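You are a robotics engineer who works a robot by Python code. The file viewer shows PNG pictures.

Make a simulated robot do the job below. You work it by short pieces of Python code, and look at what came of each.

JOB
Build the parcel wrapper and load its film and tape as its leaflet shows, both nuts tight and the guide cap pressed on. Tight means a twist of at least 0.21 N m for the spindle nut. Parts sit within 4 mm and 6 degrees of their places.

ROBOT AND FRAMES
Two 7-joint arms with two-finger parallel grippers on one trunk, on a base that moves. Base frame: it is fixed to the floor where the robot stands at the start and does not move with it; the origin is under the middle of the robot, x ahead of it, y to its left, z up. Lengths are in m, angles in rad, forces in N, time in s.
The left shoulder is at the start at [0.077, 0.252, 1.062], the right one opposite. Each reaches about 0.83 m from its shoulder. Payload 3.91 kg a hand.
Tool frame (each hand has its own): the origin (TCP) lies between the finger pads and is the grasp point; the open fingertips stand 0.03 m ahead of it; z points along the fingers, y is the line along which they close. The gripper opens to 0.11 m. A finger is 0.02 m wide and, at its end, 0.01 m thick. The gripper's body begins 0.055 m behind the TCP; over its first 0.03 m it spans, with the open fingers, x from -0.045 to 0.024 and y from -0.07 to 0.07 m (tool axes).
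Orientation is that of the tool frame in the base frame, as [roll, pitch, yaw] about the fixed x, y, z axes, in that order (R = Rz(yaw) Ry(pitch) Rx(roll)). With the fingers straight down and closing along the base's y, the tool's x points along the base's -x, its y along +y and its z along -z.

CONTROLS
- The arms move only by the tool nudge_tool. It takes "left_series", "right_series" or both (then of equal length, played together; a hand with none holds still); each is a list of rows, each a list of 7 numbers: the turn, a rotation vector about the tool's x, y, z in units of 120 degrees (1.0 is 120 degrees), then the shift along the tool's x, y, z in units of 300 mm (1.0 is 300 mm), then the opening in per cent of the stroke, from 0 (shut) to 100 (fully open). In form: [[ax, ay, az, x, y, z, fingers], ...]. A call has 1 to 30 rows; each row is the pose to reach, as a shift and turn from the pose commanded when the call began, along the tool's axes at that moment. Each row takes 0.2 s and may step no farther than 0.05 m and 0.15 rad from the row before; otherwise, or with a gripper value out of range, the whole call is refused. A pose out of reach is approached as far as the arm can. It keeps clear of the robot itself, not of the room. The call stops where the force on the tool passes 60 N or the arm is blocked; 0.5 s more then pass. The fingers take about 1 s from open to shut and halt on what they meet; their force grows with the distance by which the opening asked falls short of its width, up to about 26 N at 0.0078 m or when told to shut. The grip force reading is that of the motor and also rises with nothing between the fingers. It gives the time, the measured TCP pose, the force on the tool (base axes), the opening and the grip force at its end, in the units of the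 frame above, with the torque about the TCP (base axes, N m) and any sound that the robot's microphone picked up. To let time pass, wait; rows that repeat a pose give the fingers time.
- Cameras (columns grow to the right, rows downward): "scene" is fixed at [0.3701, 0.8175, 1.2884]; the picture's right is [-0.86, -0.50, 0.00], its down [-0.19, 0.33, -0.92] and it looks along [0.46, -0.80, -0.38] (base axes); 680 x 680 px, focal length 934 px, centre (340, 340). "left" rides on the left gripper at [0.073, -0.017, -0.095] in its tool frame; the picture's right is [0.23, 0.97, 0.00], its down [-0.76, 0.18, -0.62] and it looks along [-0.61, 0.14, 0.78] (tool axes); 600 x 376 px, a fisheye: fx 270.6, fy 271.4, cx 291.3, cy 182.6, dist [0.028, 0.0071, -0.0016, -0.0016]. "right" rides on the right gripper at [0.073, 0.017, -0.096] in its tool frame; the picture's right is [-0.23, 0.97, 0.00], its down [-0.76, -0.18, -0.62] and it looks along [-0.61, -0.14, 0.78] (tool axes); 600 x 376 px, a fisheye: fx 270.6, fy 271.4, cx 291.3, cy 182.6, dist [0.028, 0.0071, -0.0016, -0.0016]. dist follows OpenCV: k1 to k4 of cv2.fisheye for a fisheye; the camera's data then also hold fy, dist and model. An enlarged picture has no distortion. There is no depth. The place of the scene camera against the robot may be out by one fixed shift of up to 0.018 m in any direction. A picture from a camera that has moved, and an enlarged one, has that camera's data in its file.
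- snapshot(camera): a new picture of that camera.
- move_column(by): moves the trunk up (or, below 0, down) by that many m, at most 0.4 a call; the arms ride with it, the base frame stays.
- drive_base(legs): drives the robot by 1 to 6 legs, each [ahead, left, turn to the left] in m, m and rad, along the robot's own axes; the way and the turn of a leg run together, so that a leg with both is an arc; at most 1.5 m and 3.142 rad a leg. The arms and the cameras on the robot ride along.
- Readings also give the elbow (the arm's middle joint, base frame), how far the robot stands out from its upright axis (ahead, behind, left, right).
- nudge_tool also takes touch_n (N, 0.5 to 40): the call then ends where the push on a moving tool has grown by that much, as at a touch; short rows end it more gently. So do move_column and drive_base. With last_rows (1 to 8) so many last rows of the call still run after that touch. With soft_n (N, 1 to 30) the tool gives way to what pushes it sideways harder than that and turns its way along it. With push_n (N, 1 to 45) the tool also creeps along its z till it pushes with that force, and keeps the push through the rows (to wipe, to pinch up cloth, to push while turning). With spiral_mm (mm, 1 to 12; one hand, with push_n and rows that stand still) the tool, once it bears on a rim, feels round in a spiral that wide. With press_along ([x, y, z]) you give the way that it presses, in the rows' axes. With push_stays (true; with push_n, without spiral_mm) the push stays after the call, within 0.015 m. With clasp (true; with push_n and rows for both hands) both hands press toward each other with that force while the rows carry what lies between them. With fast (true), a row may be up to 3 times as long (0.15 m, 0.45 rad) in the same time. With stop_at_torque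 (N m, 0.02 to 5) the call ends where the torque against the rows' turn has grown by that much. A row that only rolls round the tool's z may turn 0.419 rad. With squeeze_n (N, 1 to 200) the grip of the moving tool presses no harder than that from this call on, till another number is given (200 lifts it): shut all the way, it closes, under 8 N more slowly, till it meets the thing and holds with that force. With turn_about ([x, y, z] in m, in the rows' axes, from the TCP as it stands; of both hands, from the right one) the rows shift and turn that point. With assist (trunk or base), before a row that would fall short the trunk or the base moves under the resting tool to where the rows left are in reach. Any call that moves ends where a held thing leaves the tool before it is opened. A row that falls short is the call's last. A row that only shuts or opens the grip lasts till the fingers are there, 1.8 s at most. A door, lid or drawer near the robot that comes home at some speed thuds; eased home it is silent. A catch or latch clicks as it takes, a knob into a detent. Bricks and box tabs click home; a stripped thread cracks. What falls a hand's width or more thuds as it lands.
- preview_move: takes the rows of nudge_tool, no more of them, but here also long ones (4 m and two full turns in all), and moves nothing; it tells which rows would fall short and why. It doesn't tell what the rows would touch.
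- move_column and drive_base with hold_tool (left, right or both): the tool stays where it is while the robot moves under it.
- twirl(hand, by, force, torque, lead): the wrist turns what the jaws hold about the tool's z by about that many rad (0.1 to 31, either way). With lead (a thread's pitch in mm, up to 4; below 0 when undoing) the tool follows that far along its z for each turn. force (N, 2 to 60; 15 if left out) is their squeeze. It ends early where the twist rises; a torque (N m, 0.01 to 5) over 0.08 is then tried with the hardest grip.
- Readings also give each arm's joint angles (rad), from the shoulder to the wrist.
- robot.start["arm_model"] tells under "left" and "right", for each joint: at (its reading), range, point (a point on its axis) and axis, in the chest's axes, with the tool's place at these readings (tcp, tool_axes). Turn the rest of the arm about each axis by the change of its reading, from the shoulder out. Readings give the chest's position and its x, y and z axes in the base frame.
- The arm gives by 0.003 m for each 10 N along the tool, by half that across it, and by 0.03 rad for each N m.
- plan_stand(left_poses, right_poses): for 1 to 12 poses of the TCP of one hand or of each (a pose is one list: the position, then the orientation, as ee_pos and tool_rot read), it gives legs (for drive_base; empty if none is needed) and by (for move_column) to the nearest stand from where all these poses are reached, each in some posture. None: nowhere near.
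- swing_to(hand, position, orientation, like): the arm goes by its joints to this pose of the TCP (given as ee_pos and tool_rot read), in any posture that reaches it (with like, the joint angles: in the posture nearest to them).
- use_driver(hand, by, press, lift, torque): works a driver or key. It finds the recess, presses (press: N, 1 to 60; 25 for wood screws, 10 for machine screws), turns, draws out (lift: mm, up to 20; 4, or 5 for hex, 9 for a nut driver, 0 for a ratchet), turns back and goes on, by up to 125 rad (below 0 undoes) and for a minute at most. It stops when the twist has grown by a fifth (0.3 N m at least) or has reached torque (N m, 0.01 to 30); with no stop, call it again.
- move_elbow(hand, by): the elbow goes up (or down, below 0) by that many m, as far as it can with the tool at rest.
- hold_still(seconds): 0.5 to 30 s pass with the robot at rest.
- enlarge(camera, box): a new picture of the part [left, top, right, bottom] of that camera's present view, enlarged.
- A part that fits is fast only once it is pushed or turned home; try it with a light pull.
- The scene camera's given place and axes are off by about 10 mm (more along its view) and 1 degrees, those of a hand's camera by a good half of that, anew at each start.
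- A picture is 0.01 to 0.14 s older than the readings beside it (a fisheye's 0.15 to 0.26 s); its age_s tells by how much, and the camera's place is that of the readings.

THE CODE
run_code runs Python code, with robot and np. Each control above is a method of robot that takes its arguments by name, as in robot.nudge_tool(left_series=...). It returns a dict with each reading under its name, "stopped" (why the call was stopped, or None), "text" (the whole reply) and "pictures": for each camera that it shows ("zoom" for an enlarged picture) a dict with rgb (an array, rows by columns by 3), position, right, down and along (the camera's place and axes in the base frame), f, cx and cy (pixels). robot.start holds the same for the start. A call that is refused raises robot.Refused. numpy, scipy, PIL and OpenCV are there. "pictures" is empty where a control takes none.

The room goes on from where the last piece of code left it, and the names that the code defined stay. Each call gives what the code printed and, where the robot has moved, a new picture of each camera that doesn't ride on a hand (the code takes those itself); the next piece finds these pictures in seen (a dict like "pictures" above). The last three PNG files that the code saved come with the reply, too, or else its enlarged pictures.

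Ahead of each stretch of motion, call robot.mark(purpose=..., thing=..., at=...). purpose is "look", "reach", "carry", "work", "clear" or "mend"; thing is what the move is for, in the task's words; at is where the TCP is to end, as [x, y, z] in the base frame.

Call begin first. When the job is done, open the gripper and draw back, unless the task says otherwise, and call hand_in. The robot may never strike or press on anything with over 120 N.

Request:
begin()

```text
The code runs in /workdir/runs/start0.
time_s: 0.0
left_ee_pos: [0.4298, 0.0459, 1.0697]
left_tool_rot: [-3.141, 0.0, -3.141]
left_ft_force: [-0.6, 0.3, -0.1]
left_moment: [0.02, 0.01, 0.01]
left_width: 0.1101
left_finger_force: 0.0
left_joint angles: [2.278, 0.288, -1.129, 1.763, 1.82, -2.011, 1.564]
left_elbow: [0.3985, 0.3223, 1.1225]
right_ee_pos: [0.408, -0.2859, 1.0772]
right_tool_rot: [-3.141, 0.001, 3.141]
right_ft_force: [0.0, 0.5, 0.3]
right_moment: [-0.02, 0.02, -0.01]
right_width: 0.1101
right_finger_force: 0.0
right_joint angles: [2.416, 1.016, -1.232, 2.019, 1.988, -2.011, 1.122]
right_elbow: [0.2669, -0.5204, 1.1276]
trunk travel left (down, up): [-0.325, 0.189]
robot x, y, heading: [-0.0034, -0.0024, -0.003]
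stands out: [0.487, 0.311, 0.388, 0.594]
chest position: [0.06, -0.0006, 1.0735]
chest axes: [[0.8457, 0.0, -0.5337], [0.0, 1.0, 0.0], [0.5337, 0.0, 0.8457]]
at 0 s; pictures: scene
```

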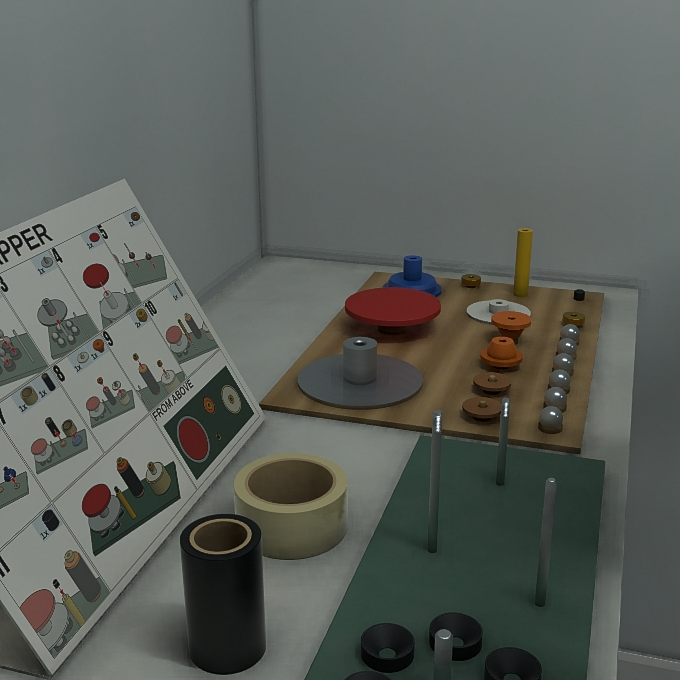

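```python
import pprint
from PIL import Image
def save(p,name,scale=1):
    im=Image.fromarray(np.asarray(p['rgb']).astype(np.uint8))
    if scale!=1: im=im.resize((int(im.width*scale),int(im.height*scale)),Image.LANCZOS)
    im.save(name)
st=robot.start
print({k:(v if k!='pictures' else list(v)) for k,v in st.items()})
L0=robot.snapshot(camera='left'); R0=robot.snapshot(camera='right')
print(L0['text'])
print({k:v for k,v in L0['pictures']['left'].items() if k!='rgb'})
save(L0['pictures']['left'],'l0.png',2); save(R0['pictures']['right'],'r0.png',2)
```

```text
{'stopped': None, 'text': 'time_s: 0.0\nleft_ee_pos: [0.4298, 0.0459, 1.0697]\nleft_tool_rot: [-3.141, 0.0, -3.141]\nleft_ft_force: [-0.6, 0.3, -0.1]\nleft_moment: [0.02, 0.01, 0.01]\nleft_width: 0.1101\nleft_finger_force: 0.0\nleft_joint angles: [2.278, 0.288, -1.129, 1.763, 1.82, -2.011, 1.564]\nleft_elbow: [0.3985, 0.3223, 1.1225]\nright_ee_pos: [0.408, -0.2859, 1.0772]\nright_tool_rot: [-3.141, 0.001, 3.141]\nright_ft_force: [0.0, 0.5, 0.3]\nright_moment: [-0.02, 0.02, -0.01]\nright_width: 0.1101\nright_finger_force: 0.0\nright_joint angles: [2.416, 1.016, -1.232, 2.019, 1.988, -2.011, 1.122]\nright_elbow: [0.2669, -0.5204, 1.1276]\ntrunk travel left (down, up): [-0.325, 0.189]\nrobot x, y, heading: [-0.0034, -0.0024, -0.003]\nstands out: [0.487, 0.311, 0.388, 0.594]\nchest position: [0.06, -0.0006, 1.0735]\nchest axes: [[0.8457, 0.0, -0.5337], [0.0, 1.0, 0.0], [0.5337, 0.0, 0.8457]]', 'time_s': 0.0, 'left_ee_pos': [0.4298, 0.0459, 1.0697], 'left_tool_rot': [-3.141, 0.0, -3.141], 'left_ft_force': [-0.6, 0.3, -0.1], 'left_moment': [0.02, 0.01, 0.01], 'left_width': 0.1101, 'left_finger_force': 0.0, 'left_joint angles': [2.278, 0.288, -1.129, 1.763, 1.82, -2.011, 1.564], 'left_elbow': [0.3985, 0.3223, 1.1225],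 'right_ee_pos': [0.408, -0.2859, 1.0772], 'right_tool_rot': [-3.141, 0.001, 3.141], 'right_ft_force': [0.0, 0.5, 0.3], 'right_moment': [-0.02, 0.02, -0.01], 'right_width': 0.1101, 'right_finger_force': 0.0, 'right_joint angles': [2.416, 1.016, -1.232, 2.019, 1.988, -2.011, 1.122], 'right_elbow': [0.2669, -0.5204, 1.1276], 'trunk travel left (down, up)': [-0.325, 0.189], 'robot x, y, heading': [-0.0034, -0.0024, -0.003], 'stands out': [0.487, 0.311, 0.388, 0.594], 'chest position': [0.06, -0.0006, 1.0735], 'chest axes': [[0.8457, 0.0, -0.5337], [0.0, 1.0, 0.0], [0.5337, 0.0, 0.8457]], 'pictures': ['scene', 'right', 'left'], 'arm_model': {'left': {'at': [2.27835, 0.2885, -1.1287, 1.76366, 1.82108, -2.0101, 1.56347], 'range': [[-1.15192, 2.96706], [-0.40143, 2.56563], [-2.56563, 2.56563], [0.03491, 2.51327], [-2.86234, 2.86234], [-2.00713, 2.00713], [-3.00197, 3.00197]], 'point': [[0.02, 0.182, 0.0], [0.02, 0.252, 0.0], [0.0927, 0.2804, 0.0622], [0.26, 0.3207, 0.2221], [0.2593, 0.2351, 0.2791], [0.2132, 0.0461, 0.355], [0.2425, 0.0461, 0.3085]], 'axis': [[0.0, -1.0, 0.0], [-0.65, 0.0, 0.76], [-0.7286, -0.2845, -0.6231], [0.68, -0.4101, -0.6078], [0.2207, 0.905, -0.3637], [-0.8459, -0.0081, -0.5333], [-0.5334, 0.0001, 0.8459]], 'slides': [False, False, False, False, False, False, False], 'tcp': [0.3145, 0.046, 0.1943], 'tool_axes': [[-0.8459, -0.0007, -0.5334], [-0.0005, 1.0, -0.0005], [0.5334, -0.0001, -0.8459]]}, 'right': {'at': [2.41571, 1.01648, -1.2322, 2.01882, 1.98828, -2.0101, 1.12294], 'range': [[-1.15192, 2.96706], [-0.40143, 2.56563], [-2.56563, 2.56563], [0.03491, 2.51327], [-2.86234, 2.86234], [-2.00713, 2.00713], [-3.00197, 3.00197]], 'point': [[0.02, -0.182, 0.0], [0.02, -0.252, 0.0], [0.0549, -0.3369, 0.0393], [0.1448, -0.5201, 0.1556], [0.1682, -0.4564, 0.2329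], [0.19, -0.286, 0.3517], [0.2194, -0.286, 0.3052]], 'axis': [[0.0, -1.0, 0.0], [0.7479, 0.0, -0.6638], [0.3494, -0.8502, 0.3937], [-0.8929, -0.1749, 0.4148], [0.1045, 0.8158, 0.5688], [0.7623, -0.4331, 0.481], [0.5337, 0.0, -0.8457]], 'slides': [False, False, False, False, False, False, False], 'tcp': [0.2914, -0.286, 0.191], 'tool_axes': [[-0.8457, -0.0001, -0.5337], [-0.0001, 1.0, 0.0], [0.5337, 0.0, -0.8457]]}}}
taken
{'position': array([0.356 , 0.0278, 1.1638]), 'right': array([-2.275e-01,  9.738e-01, -8.000e-04]), 'down': array([0.7617, 0.1783, 0.6229]), 'along': array([ 0.6067,  0.1411, -0.7823]), 'f': 270.6, 'cx': 291.3, 'cy': 182.6, 'fy': 271.4, 'dist': array([ 0.028 ,  0.0071, -0.0016, -0.0016]), 'model': 'fisheye', 'age_s': 0.208}
at 0 s; pictures: l0.png, r0.png
```

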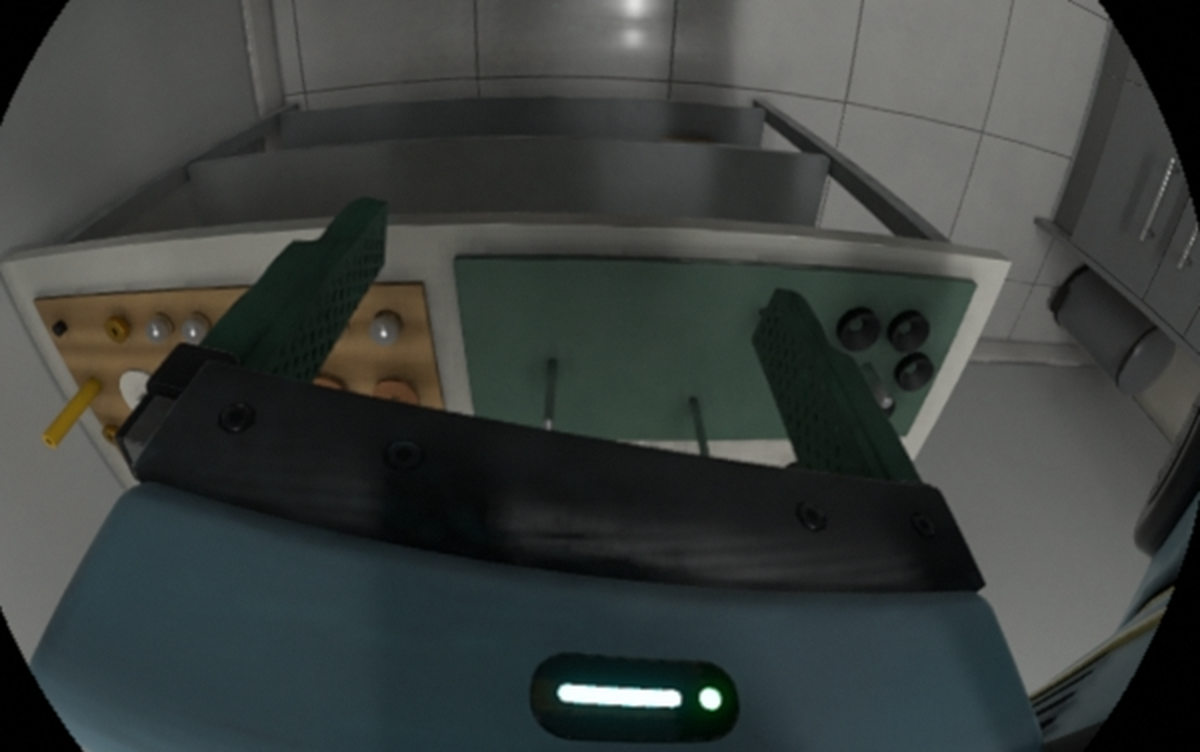

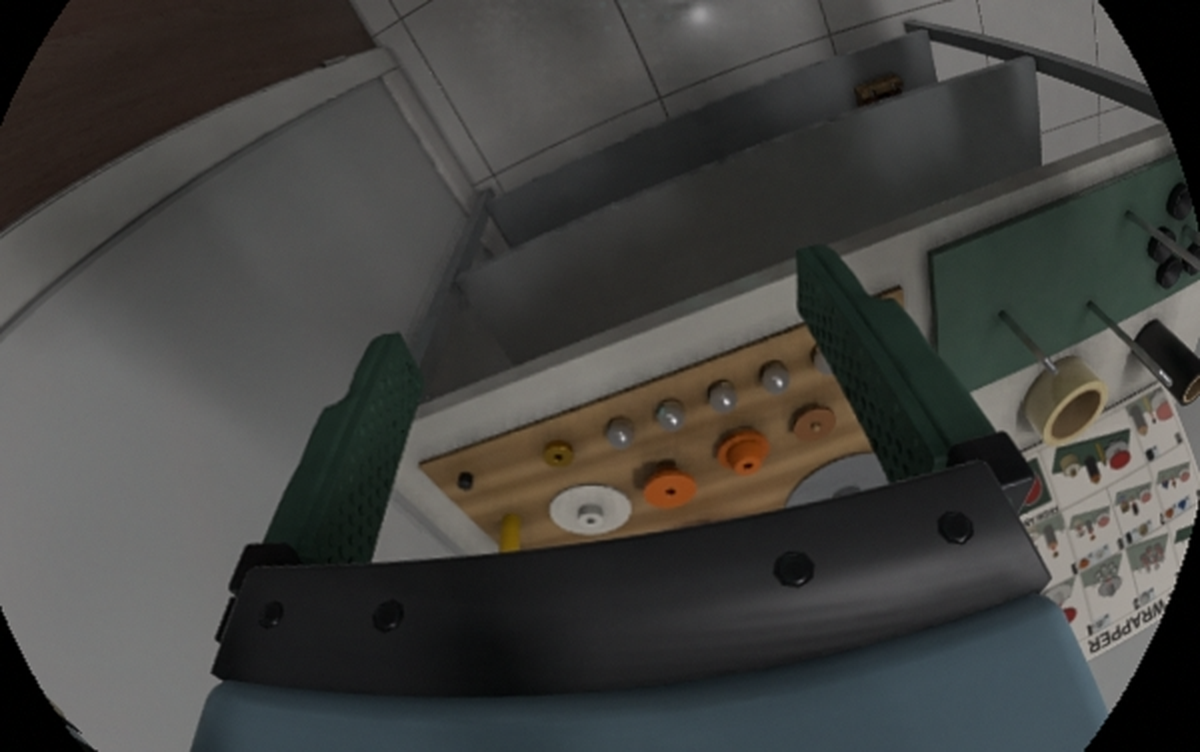

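```python
def zoom(cam,box,name=None):
    r=robot.enlarge(camera=cam,box=box)
    p=r['pictures']['zoom']
    if name: save(p,name)
    return p
p=zoom('scene',[0,170,280,450],'z1.png'); print(p['rgb'].shape,{k:v for k,v in p.items() if k!='rgb'})
p=zoom('scene',[0,400,280,680],'z2.png')
p=zoom('scene',[260,180,620,480],'z3.png');print(p['rgb'].shape)
```

```text
(680, 680, 3) {'position': array([0.3701, 0.8175, 1.2884]), 'right': array([-0.8647, -0.5023,  0.    ]), 'down': array([-0.191 ,  0.3289, -0.9248]), 'along': array([ 0.4646, -0.7997, -0.3803]), 'f': 2268.6, 'cx': 825.7, 'cy': 412.9, 'age_s': 0.035}
(680, 680, 3)
at 0 s; pictures: z1.png, z2.png, z3.png
```

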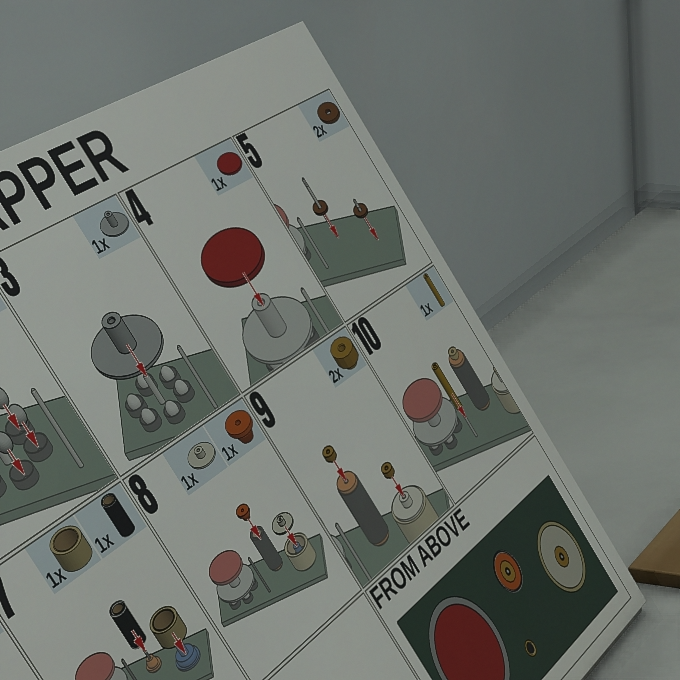

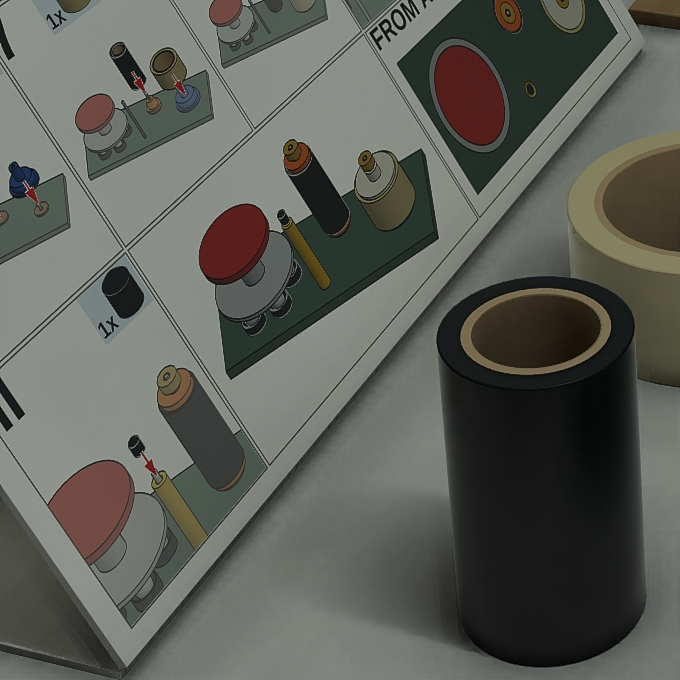

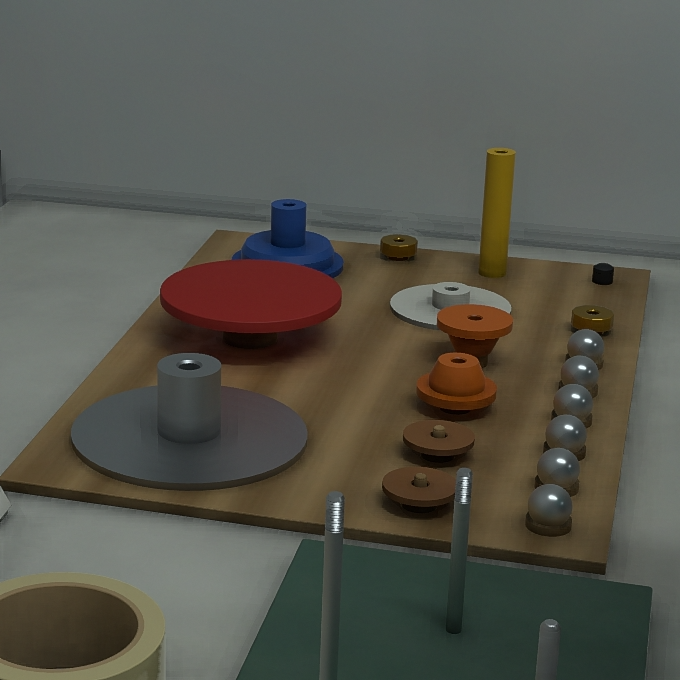

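```python
p=zoom('scene',[0,240,120,360],'z1.png')
p=zoom('scene',[90,190,210,310],'z2.png')
p=zoom('right',[490,180,600,340],'z3.png');print(p['rgb'].shape,{k:v for k,v in p.items() if k!='rgb'})
```

```text
(600, 600, 3) {'position': array([ 0.3343, -0.2691,  1.1743]), 'right': array([ 2.264e-01,  9.741e-01, -6.000e-04]), 'down': array([ 0.7622, -0.1768,  0.6227]), 'along': array([ 0.6064, -0.1413, -0.7824]), 'f': 277.6, 'cx': 4.4, 'cy': 4.4, 'age_s': 0.179}
at 0 s; pictures: z1.png, z2.png, z3.png
```

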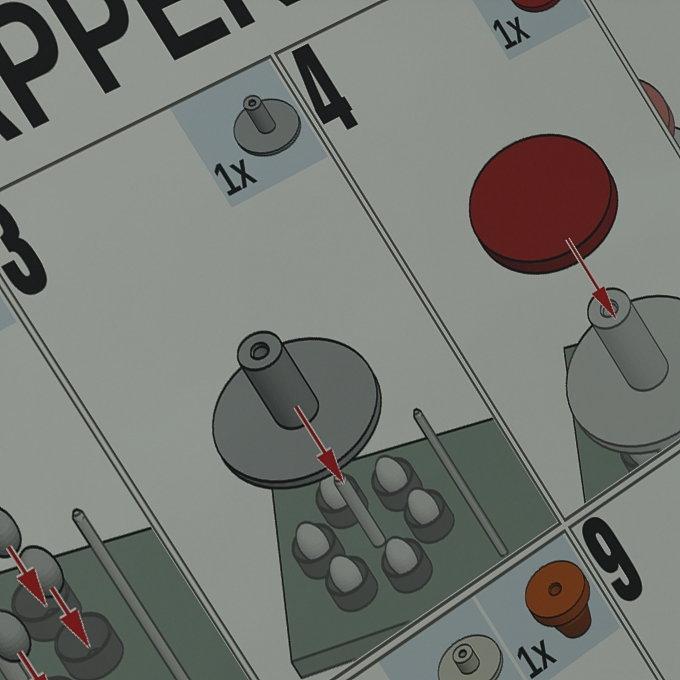

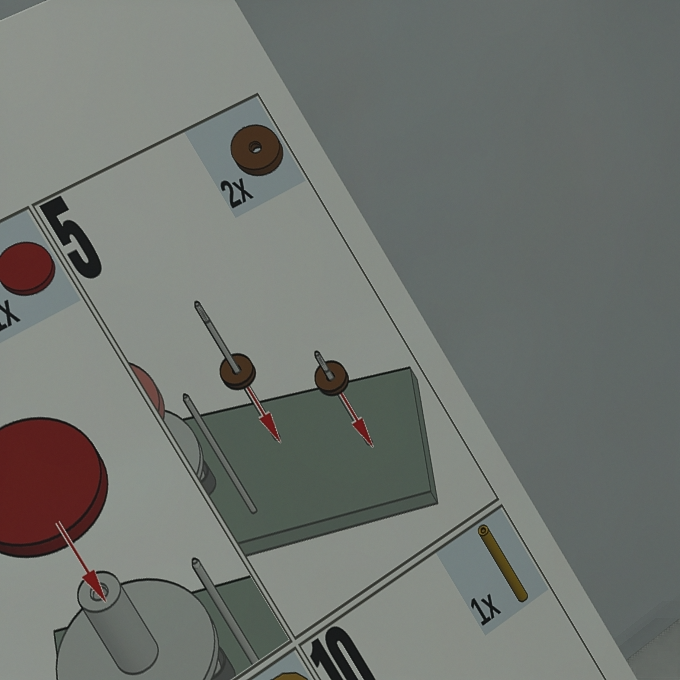

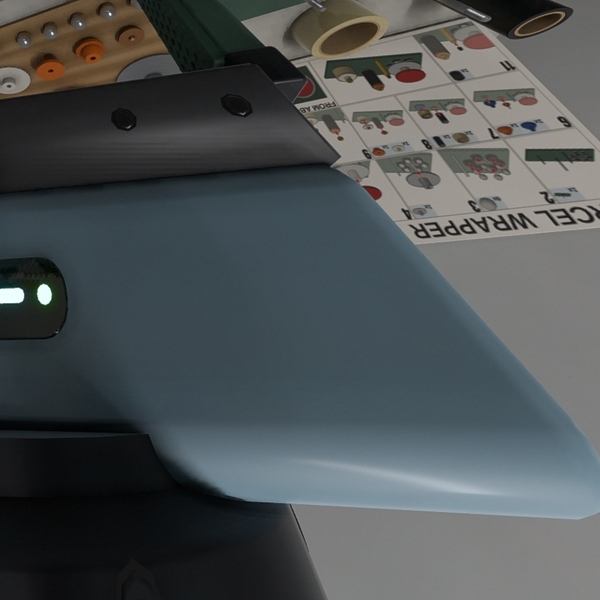

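```python
p=zoom('scene',[0,330,120,450],'z1.png')
p=zoom('scene',[60,330,180,450],'z2.png')
p=zoom('scene',[120,280,240,400],'z3.png')
```

```text
at 0 s; pictures: z1.png, z2.png, z3.png
```

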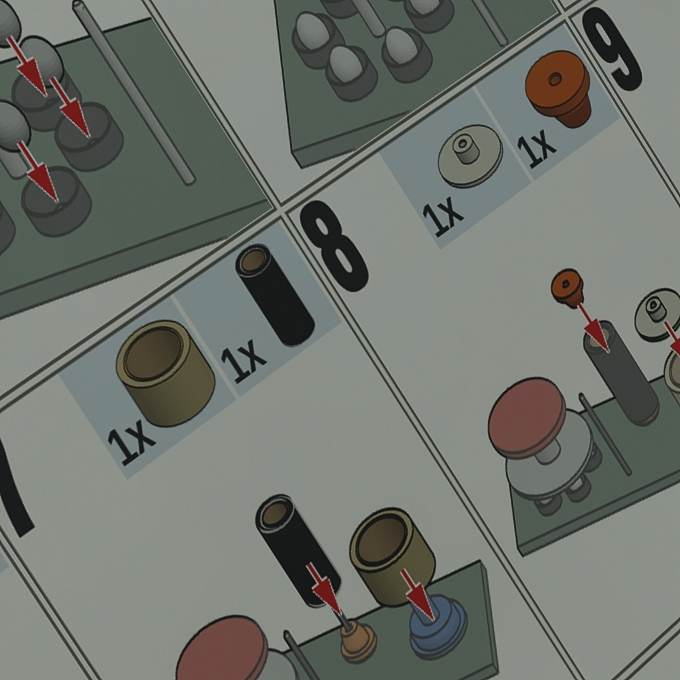

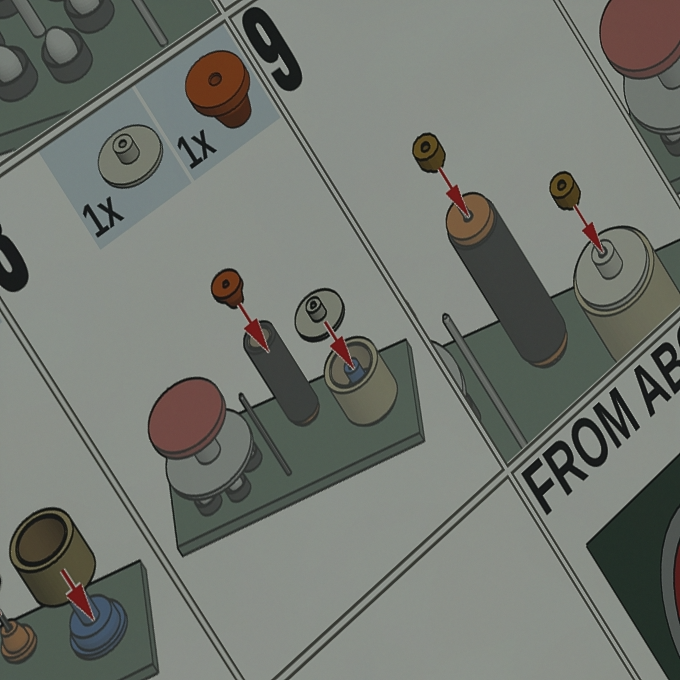

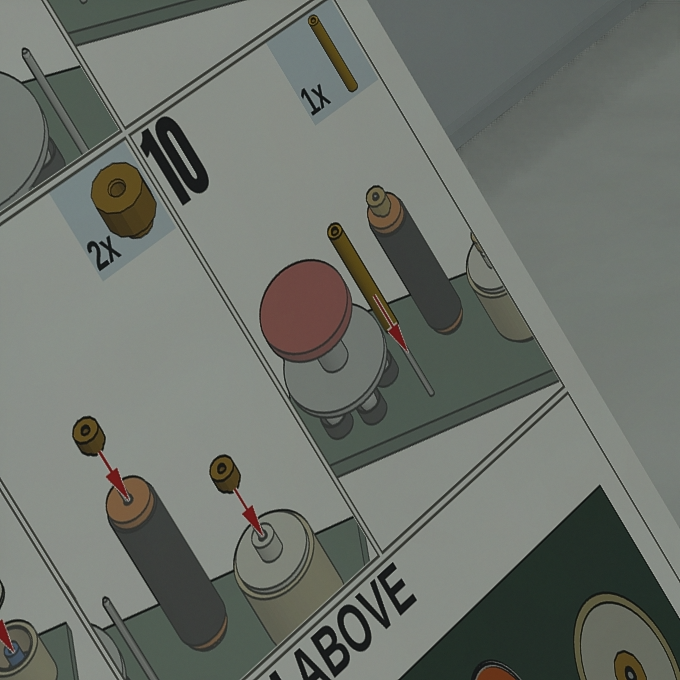

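```python
p=zoom('scene',[0,410,110,520],'z1.png')
p=zoom('scene',[70,440,190,560],'z2.png')
p=zoom('scene',[145,360,265,480],'z3.png')
```

```text
at 0 s; pictures: z1.png, z2.png, z3.png
```

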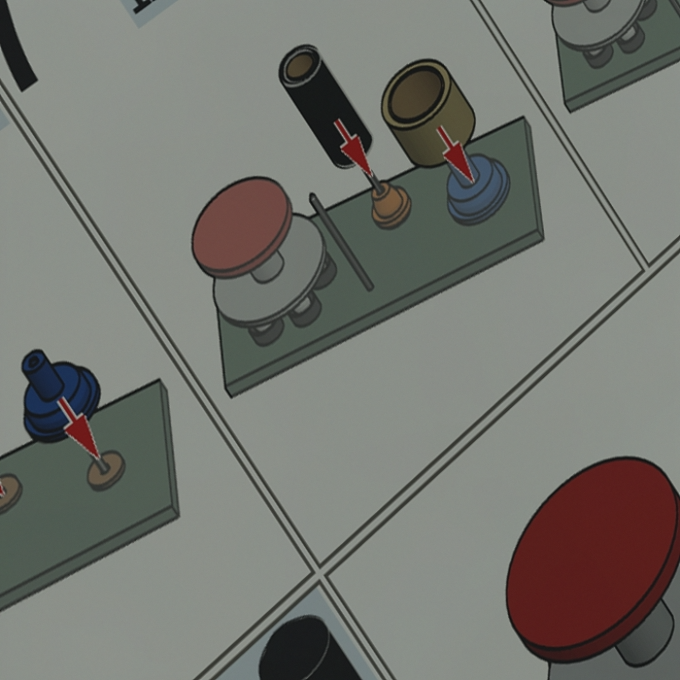

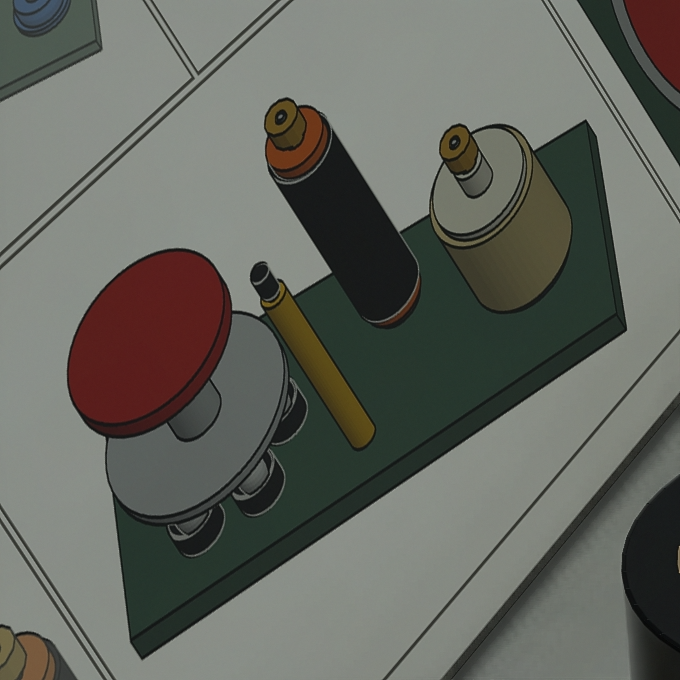

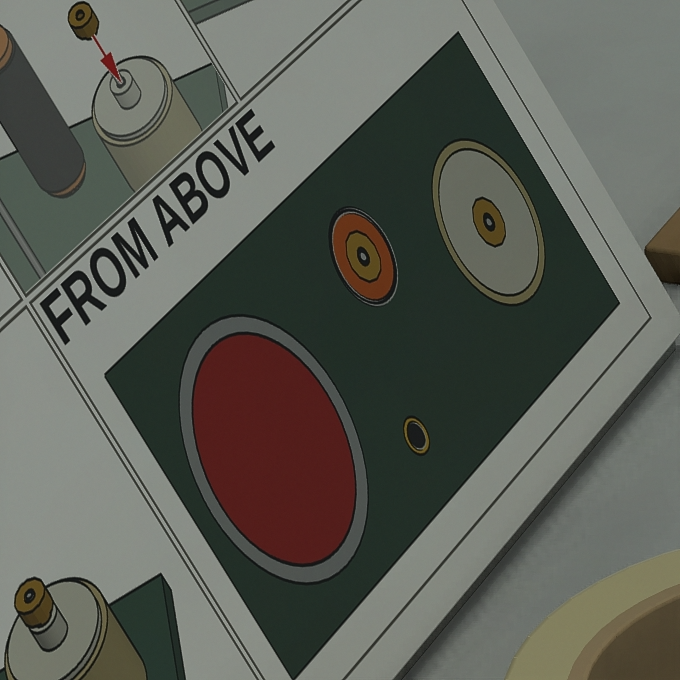

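```python
p=zoom('right',[545,200,600,300],'z1.png');print(p['rgb'].shape,{k:v for k,v in p.items() if k!='rgb'})
Image.open('z1.png').rotate(180).resize((1200,1200),Image.LANCZOS).save('z1.png')
p=zoom('right',[570,220,600,270],'z2.png');print(p['rgb'].shape,{k:v for k,v in p.items() if k!='rgb'})
Image.open('z2.png').rotate(180).resize((1200,1200),Image.LANCZOS).save('z2.png')
```

```text
(600, 600, 3) {'position': array([ 0.3343, -0.2691,  1.1743]), 'right': array([ 2.264e-01,  9.741e-01, -6.000e-04]), 'down': array([ 0.7622, -0.1768,  0.6227]), 'along': array([ 0.6064, -0.1413, -0.7824]), 'f': 291.9, 'cx': -26.1, 'cy': -26.1, 'age_s': 0.179}
(600, 600, 3) {'position': array([ 0.3343, -0.2691,  1.1743]), 'right': array([ 2.264e-01,  9.741e-01, -6.000e-04]), 'down': array([ 0.7622, -0.1768,  0.6227]), 'along': array([ 0.6064, -0.1413, -0.7824]), 'f': 310.1, 'cx': -65.1, 'cy': -65.1, 'age_s': 0.179}
at 0 s; pictures: z1.png, z2.png
```

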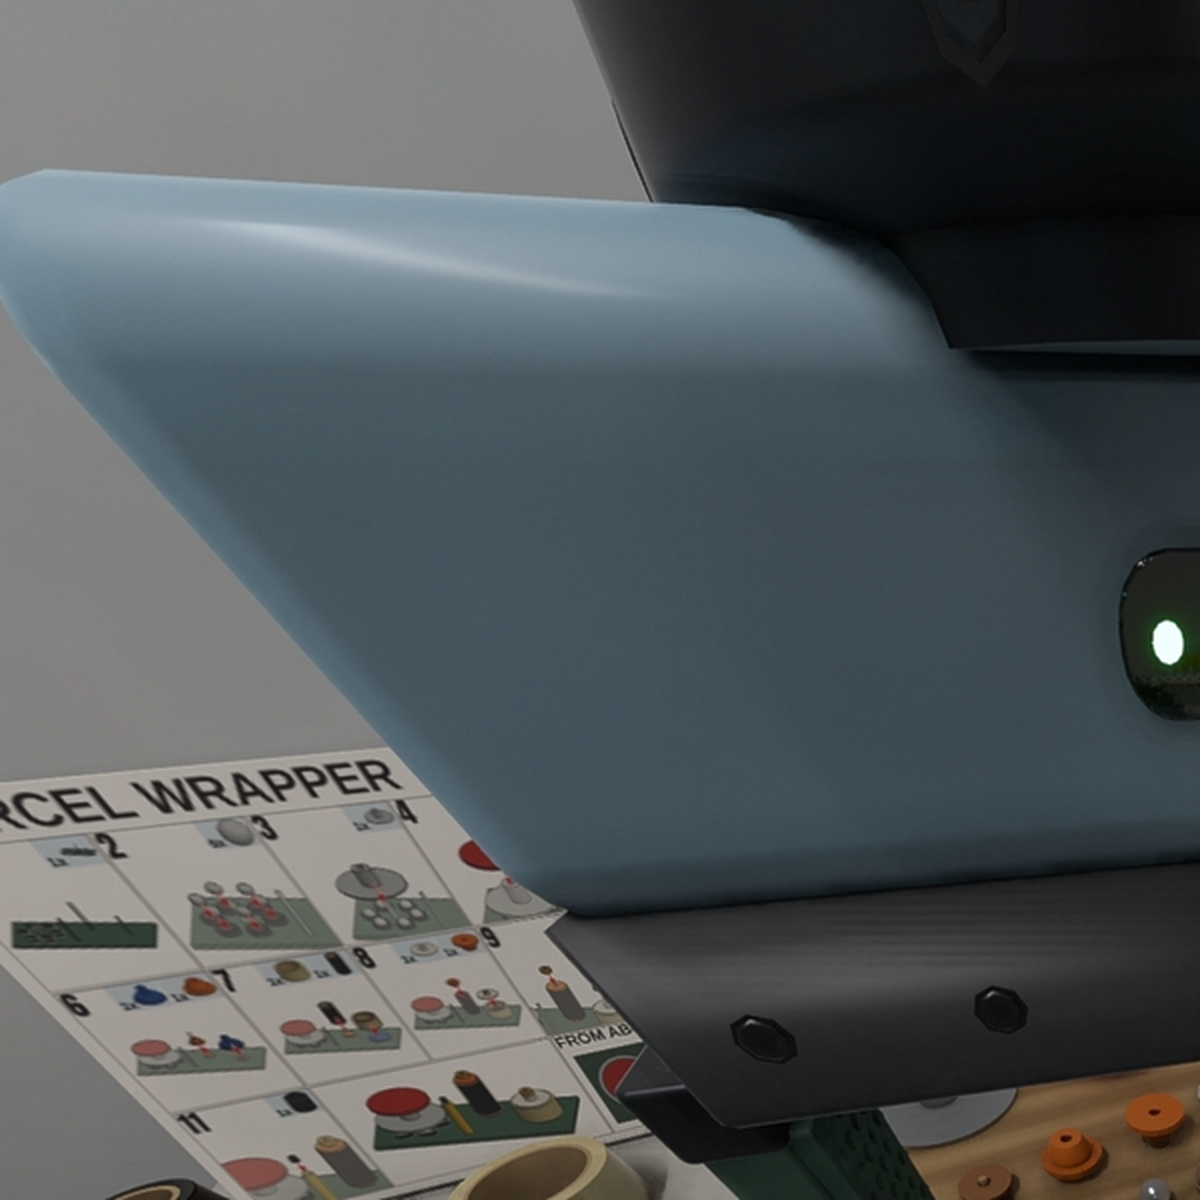

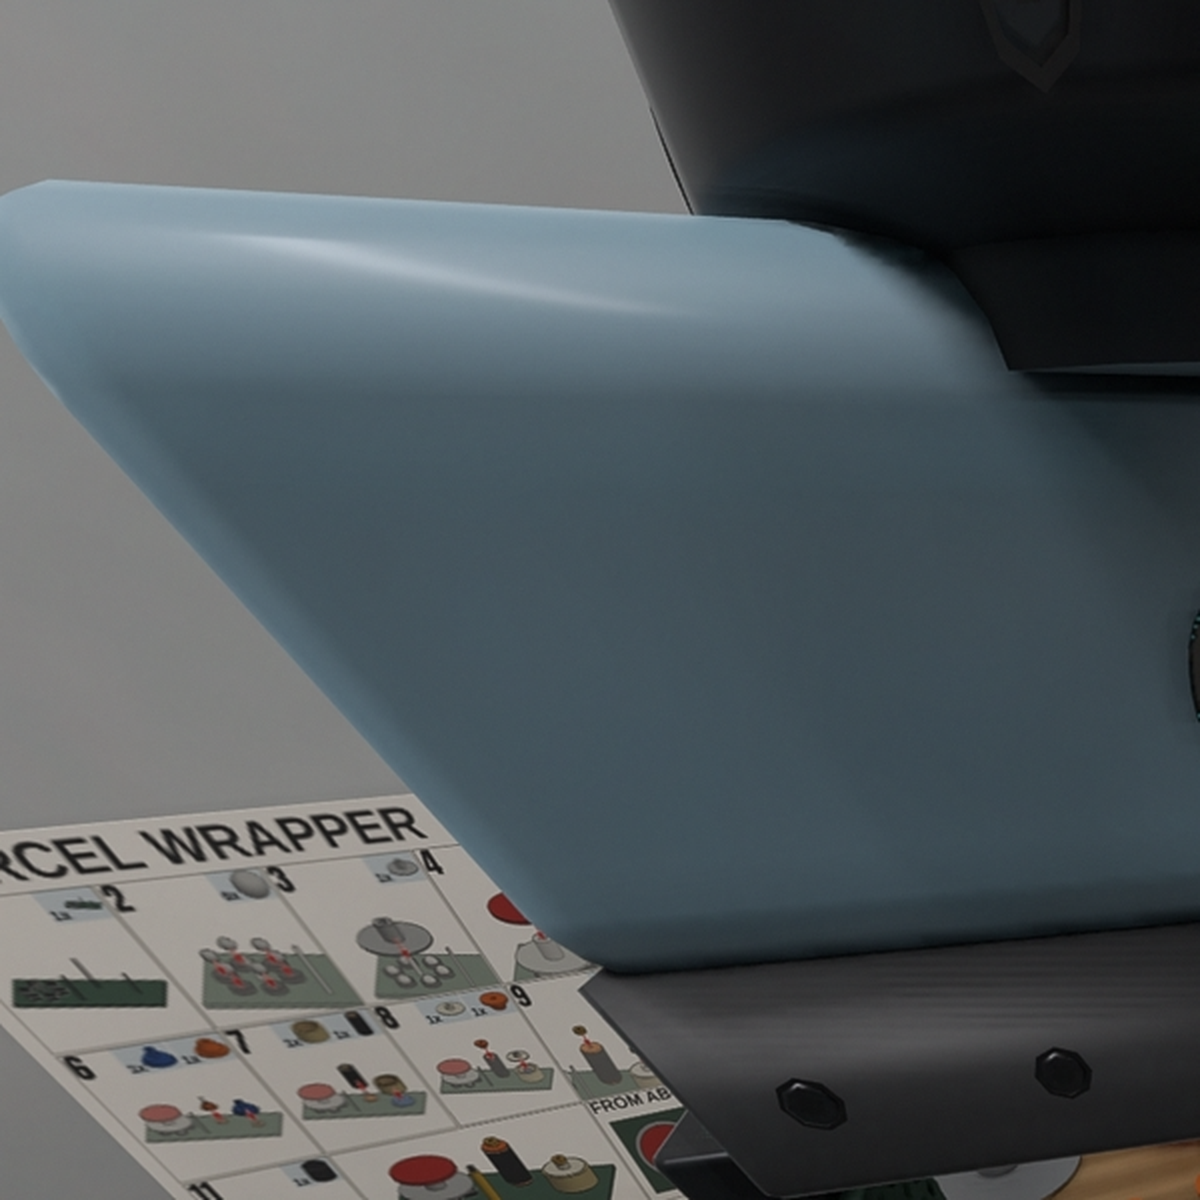

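```python
import cv2
from scipy.spatial.transform import Rotation as Rot
from scipy.optimize import least_squares
np.set_printoptions(precision=4,suppress=True,linewidth=160)
Z={}
def zz(key,cam,box,name=None,scale=1):
    r=robot.enlarge(camera=cam,box=box)
    p=r['pictures']['zoom']; p['cam']=cam; Z[key]=p
    if name: save(p,name,scale)
    print(key,p['rgb'].shape,p['f'],p['cx'],p['cy'])
    return p
zz('s_plate1','scene',[400,380,620,600],'z1.png')
zz('s_plate2','scene',[340,460,600,680],'z2.png')
zz('s_b1','scene',[450,300,600,450],'z3.png')
```

```text
s_plate1 (680, 680, 3) 2887.3 -185.5 -123.6
s_plate2 (680, 680, 3) 2443.1 0.0 -209.2
s_b1 (680, 680, 3) 4234.8 -498.7 181.3
at 0 s; pictures: z1.png, z2.png, z3.png
```

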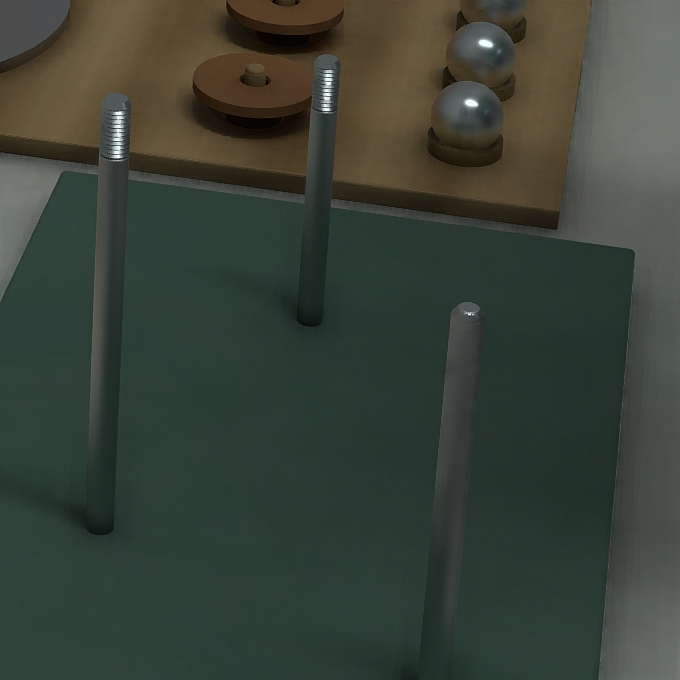

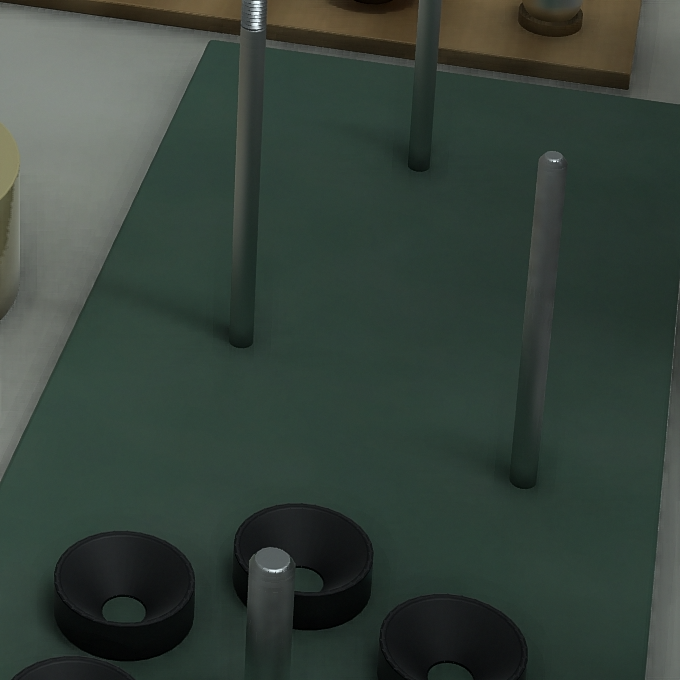

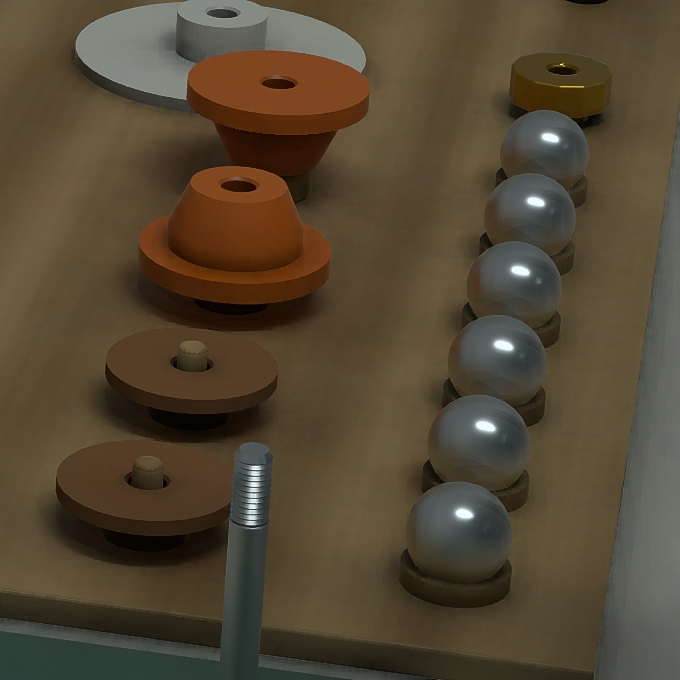

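```python
zz('s_b2','scene',[450,215,610,375],'z1.png')
zz('s_b3','scene',[330,230,470,370],'z2.png')
zz('s_b4','scene',[285,300,435,450],'z3.png')
```

```text
s_b2 (680, 680, 3) 3970.1 -467.5 531.2
s_b3 (680, 680, 3) 4537.3 48.6 534.3
s_b4 (680, 680, 3) 4234.8 249.3 181.3
at 0 s; pictures: z1.png, z2.png, z3.png
```

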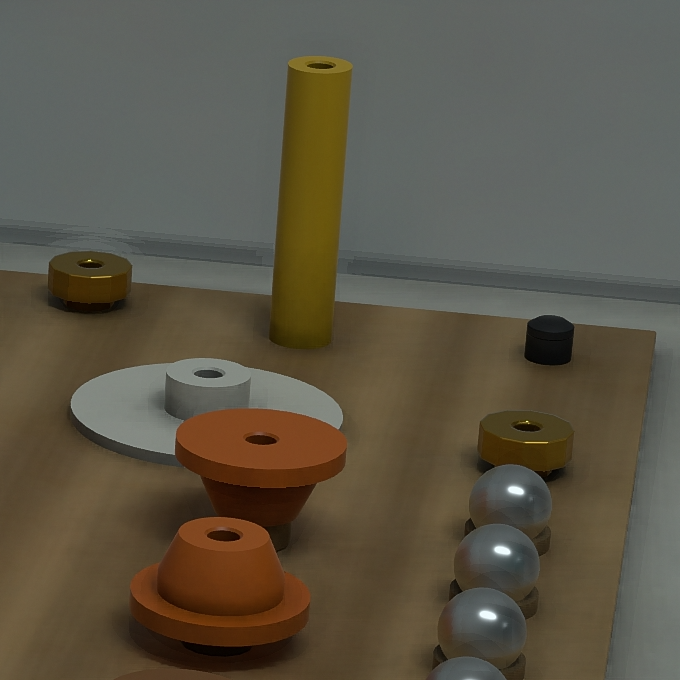

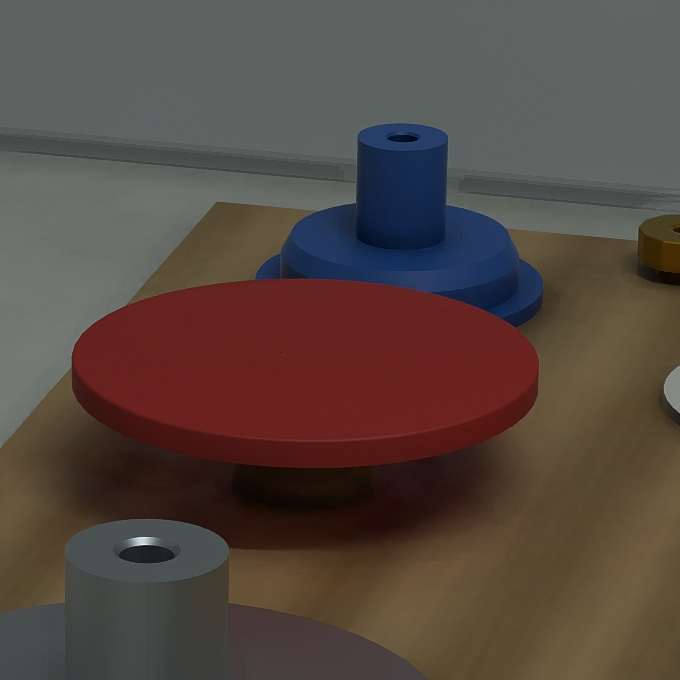

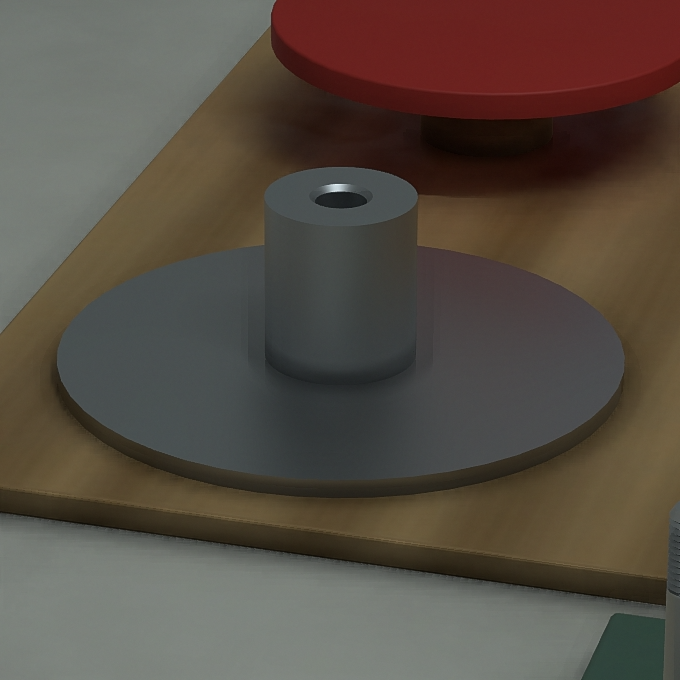

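```python
zz('l_1','left',[400,120,500,220],'z1.png',1.5)
zz('l_2','left',[220,110,380,240],'z2.png',1.5)
zz('r_1','right',[200,150,440,290],'z3.png',1.5)
```

```text
l_1 (600, 600, 3) 1103.9 -467.0 365.1
l_2 (600, 600, 3) 963.8 265.3 329.4
r_1 (600, 600, 3) 595.0 218.7 202.2
at 0 s; pictures: z1.png, z2.png, z3.png
```

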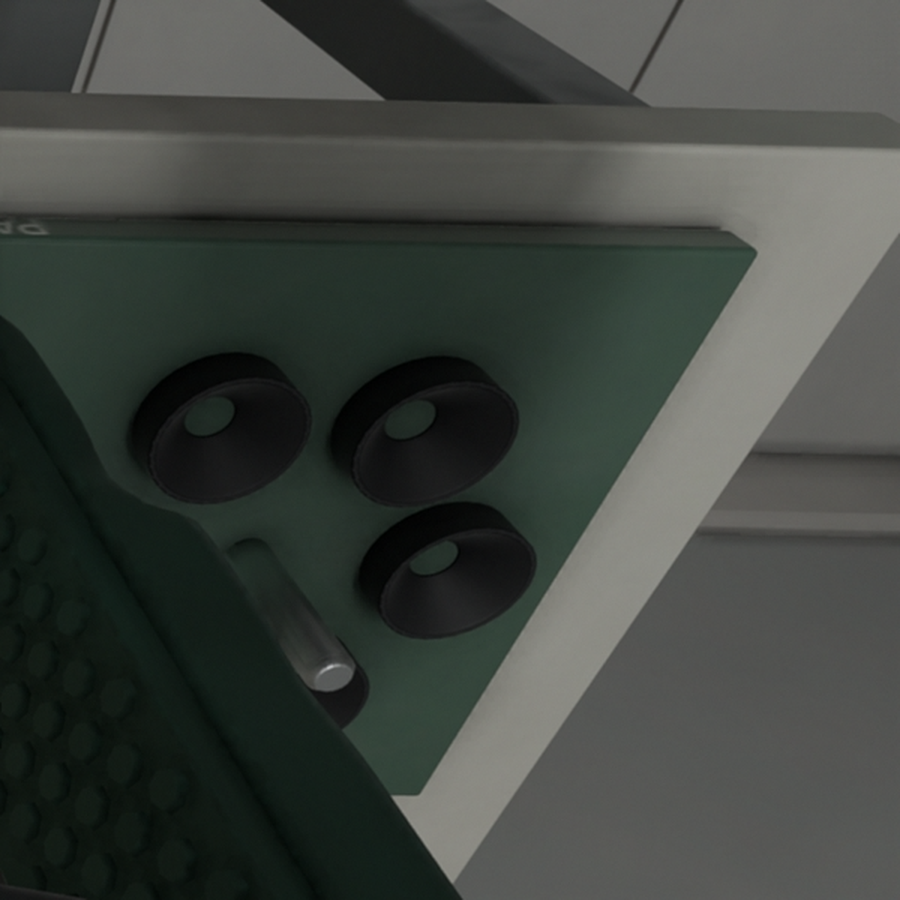

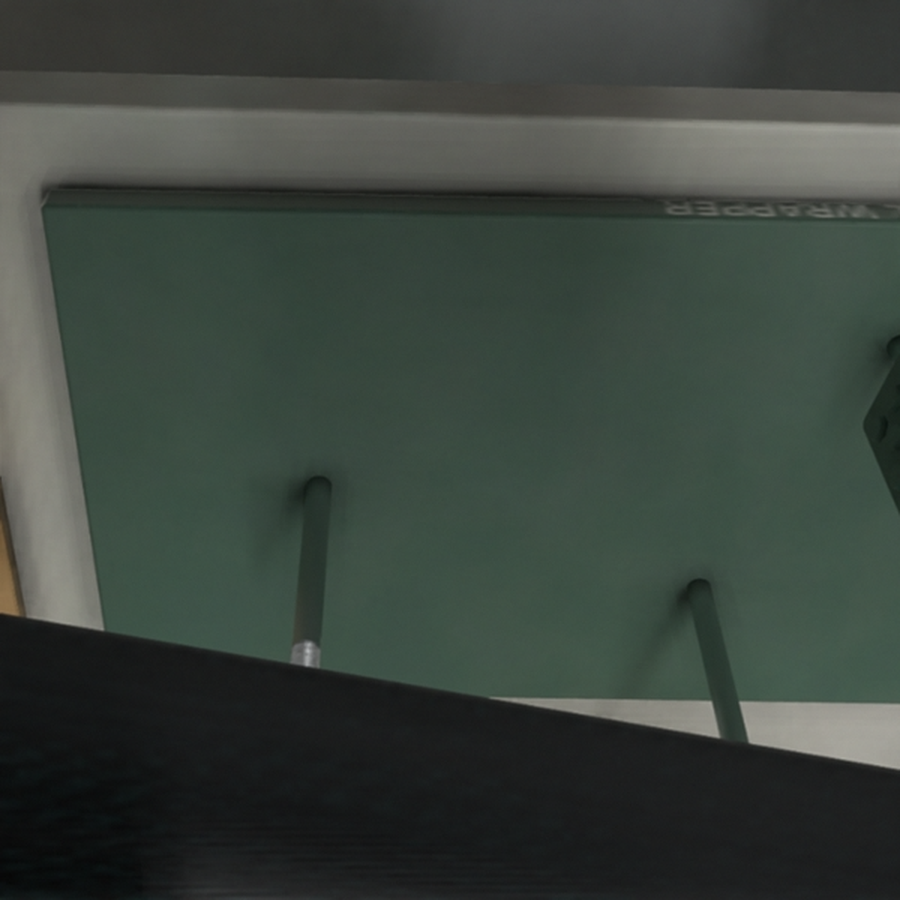

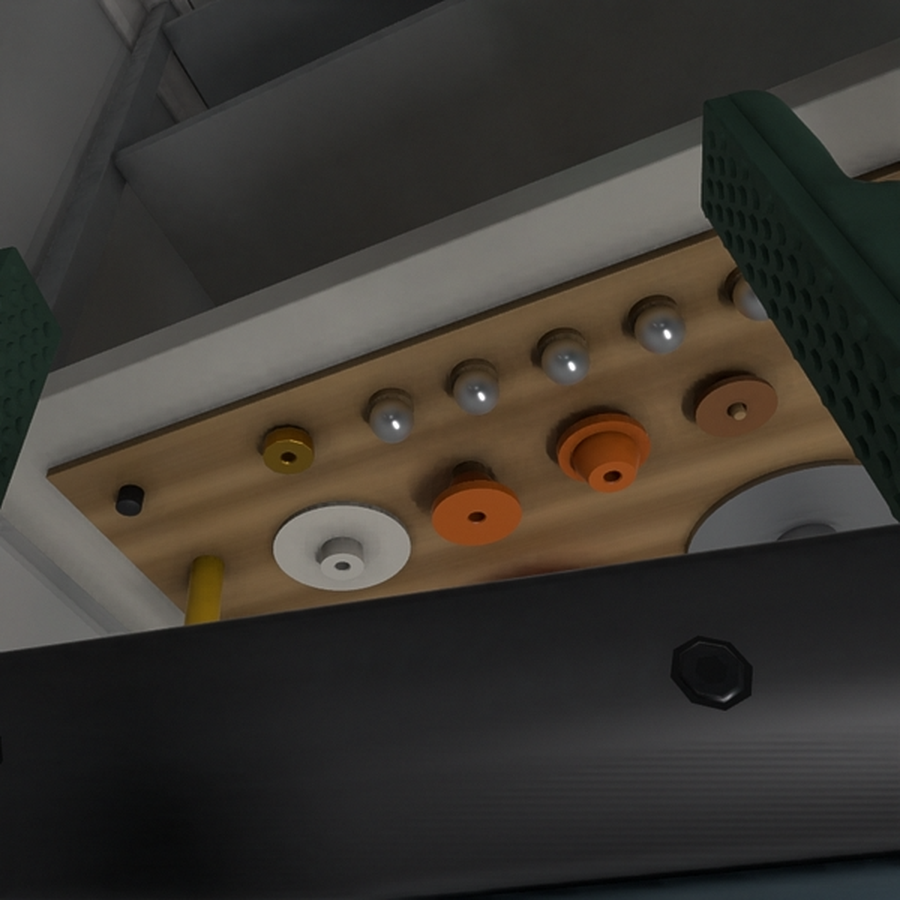

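```python
zz('r_2','right',[200,205,300,290],'z1.png',1.5)
zz('r_3','right',[290,170,420,270],'z2.png',1.5)
zz('r_4','right',[440,80,590,200],'z3.png',1.5)
```

```text
r_2 (600, 600, 3) 1493.9 549.4 -84.4
r_3 (600, 600, 3) 1122.0 5.5 126.6
r_4 (600, 600, 3) 266.7 27.9 571.7
at 0 s; pictures: z1.png, z2.png, z3.png
```

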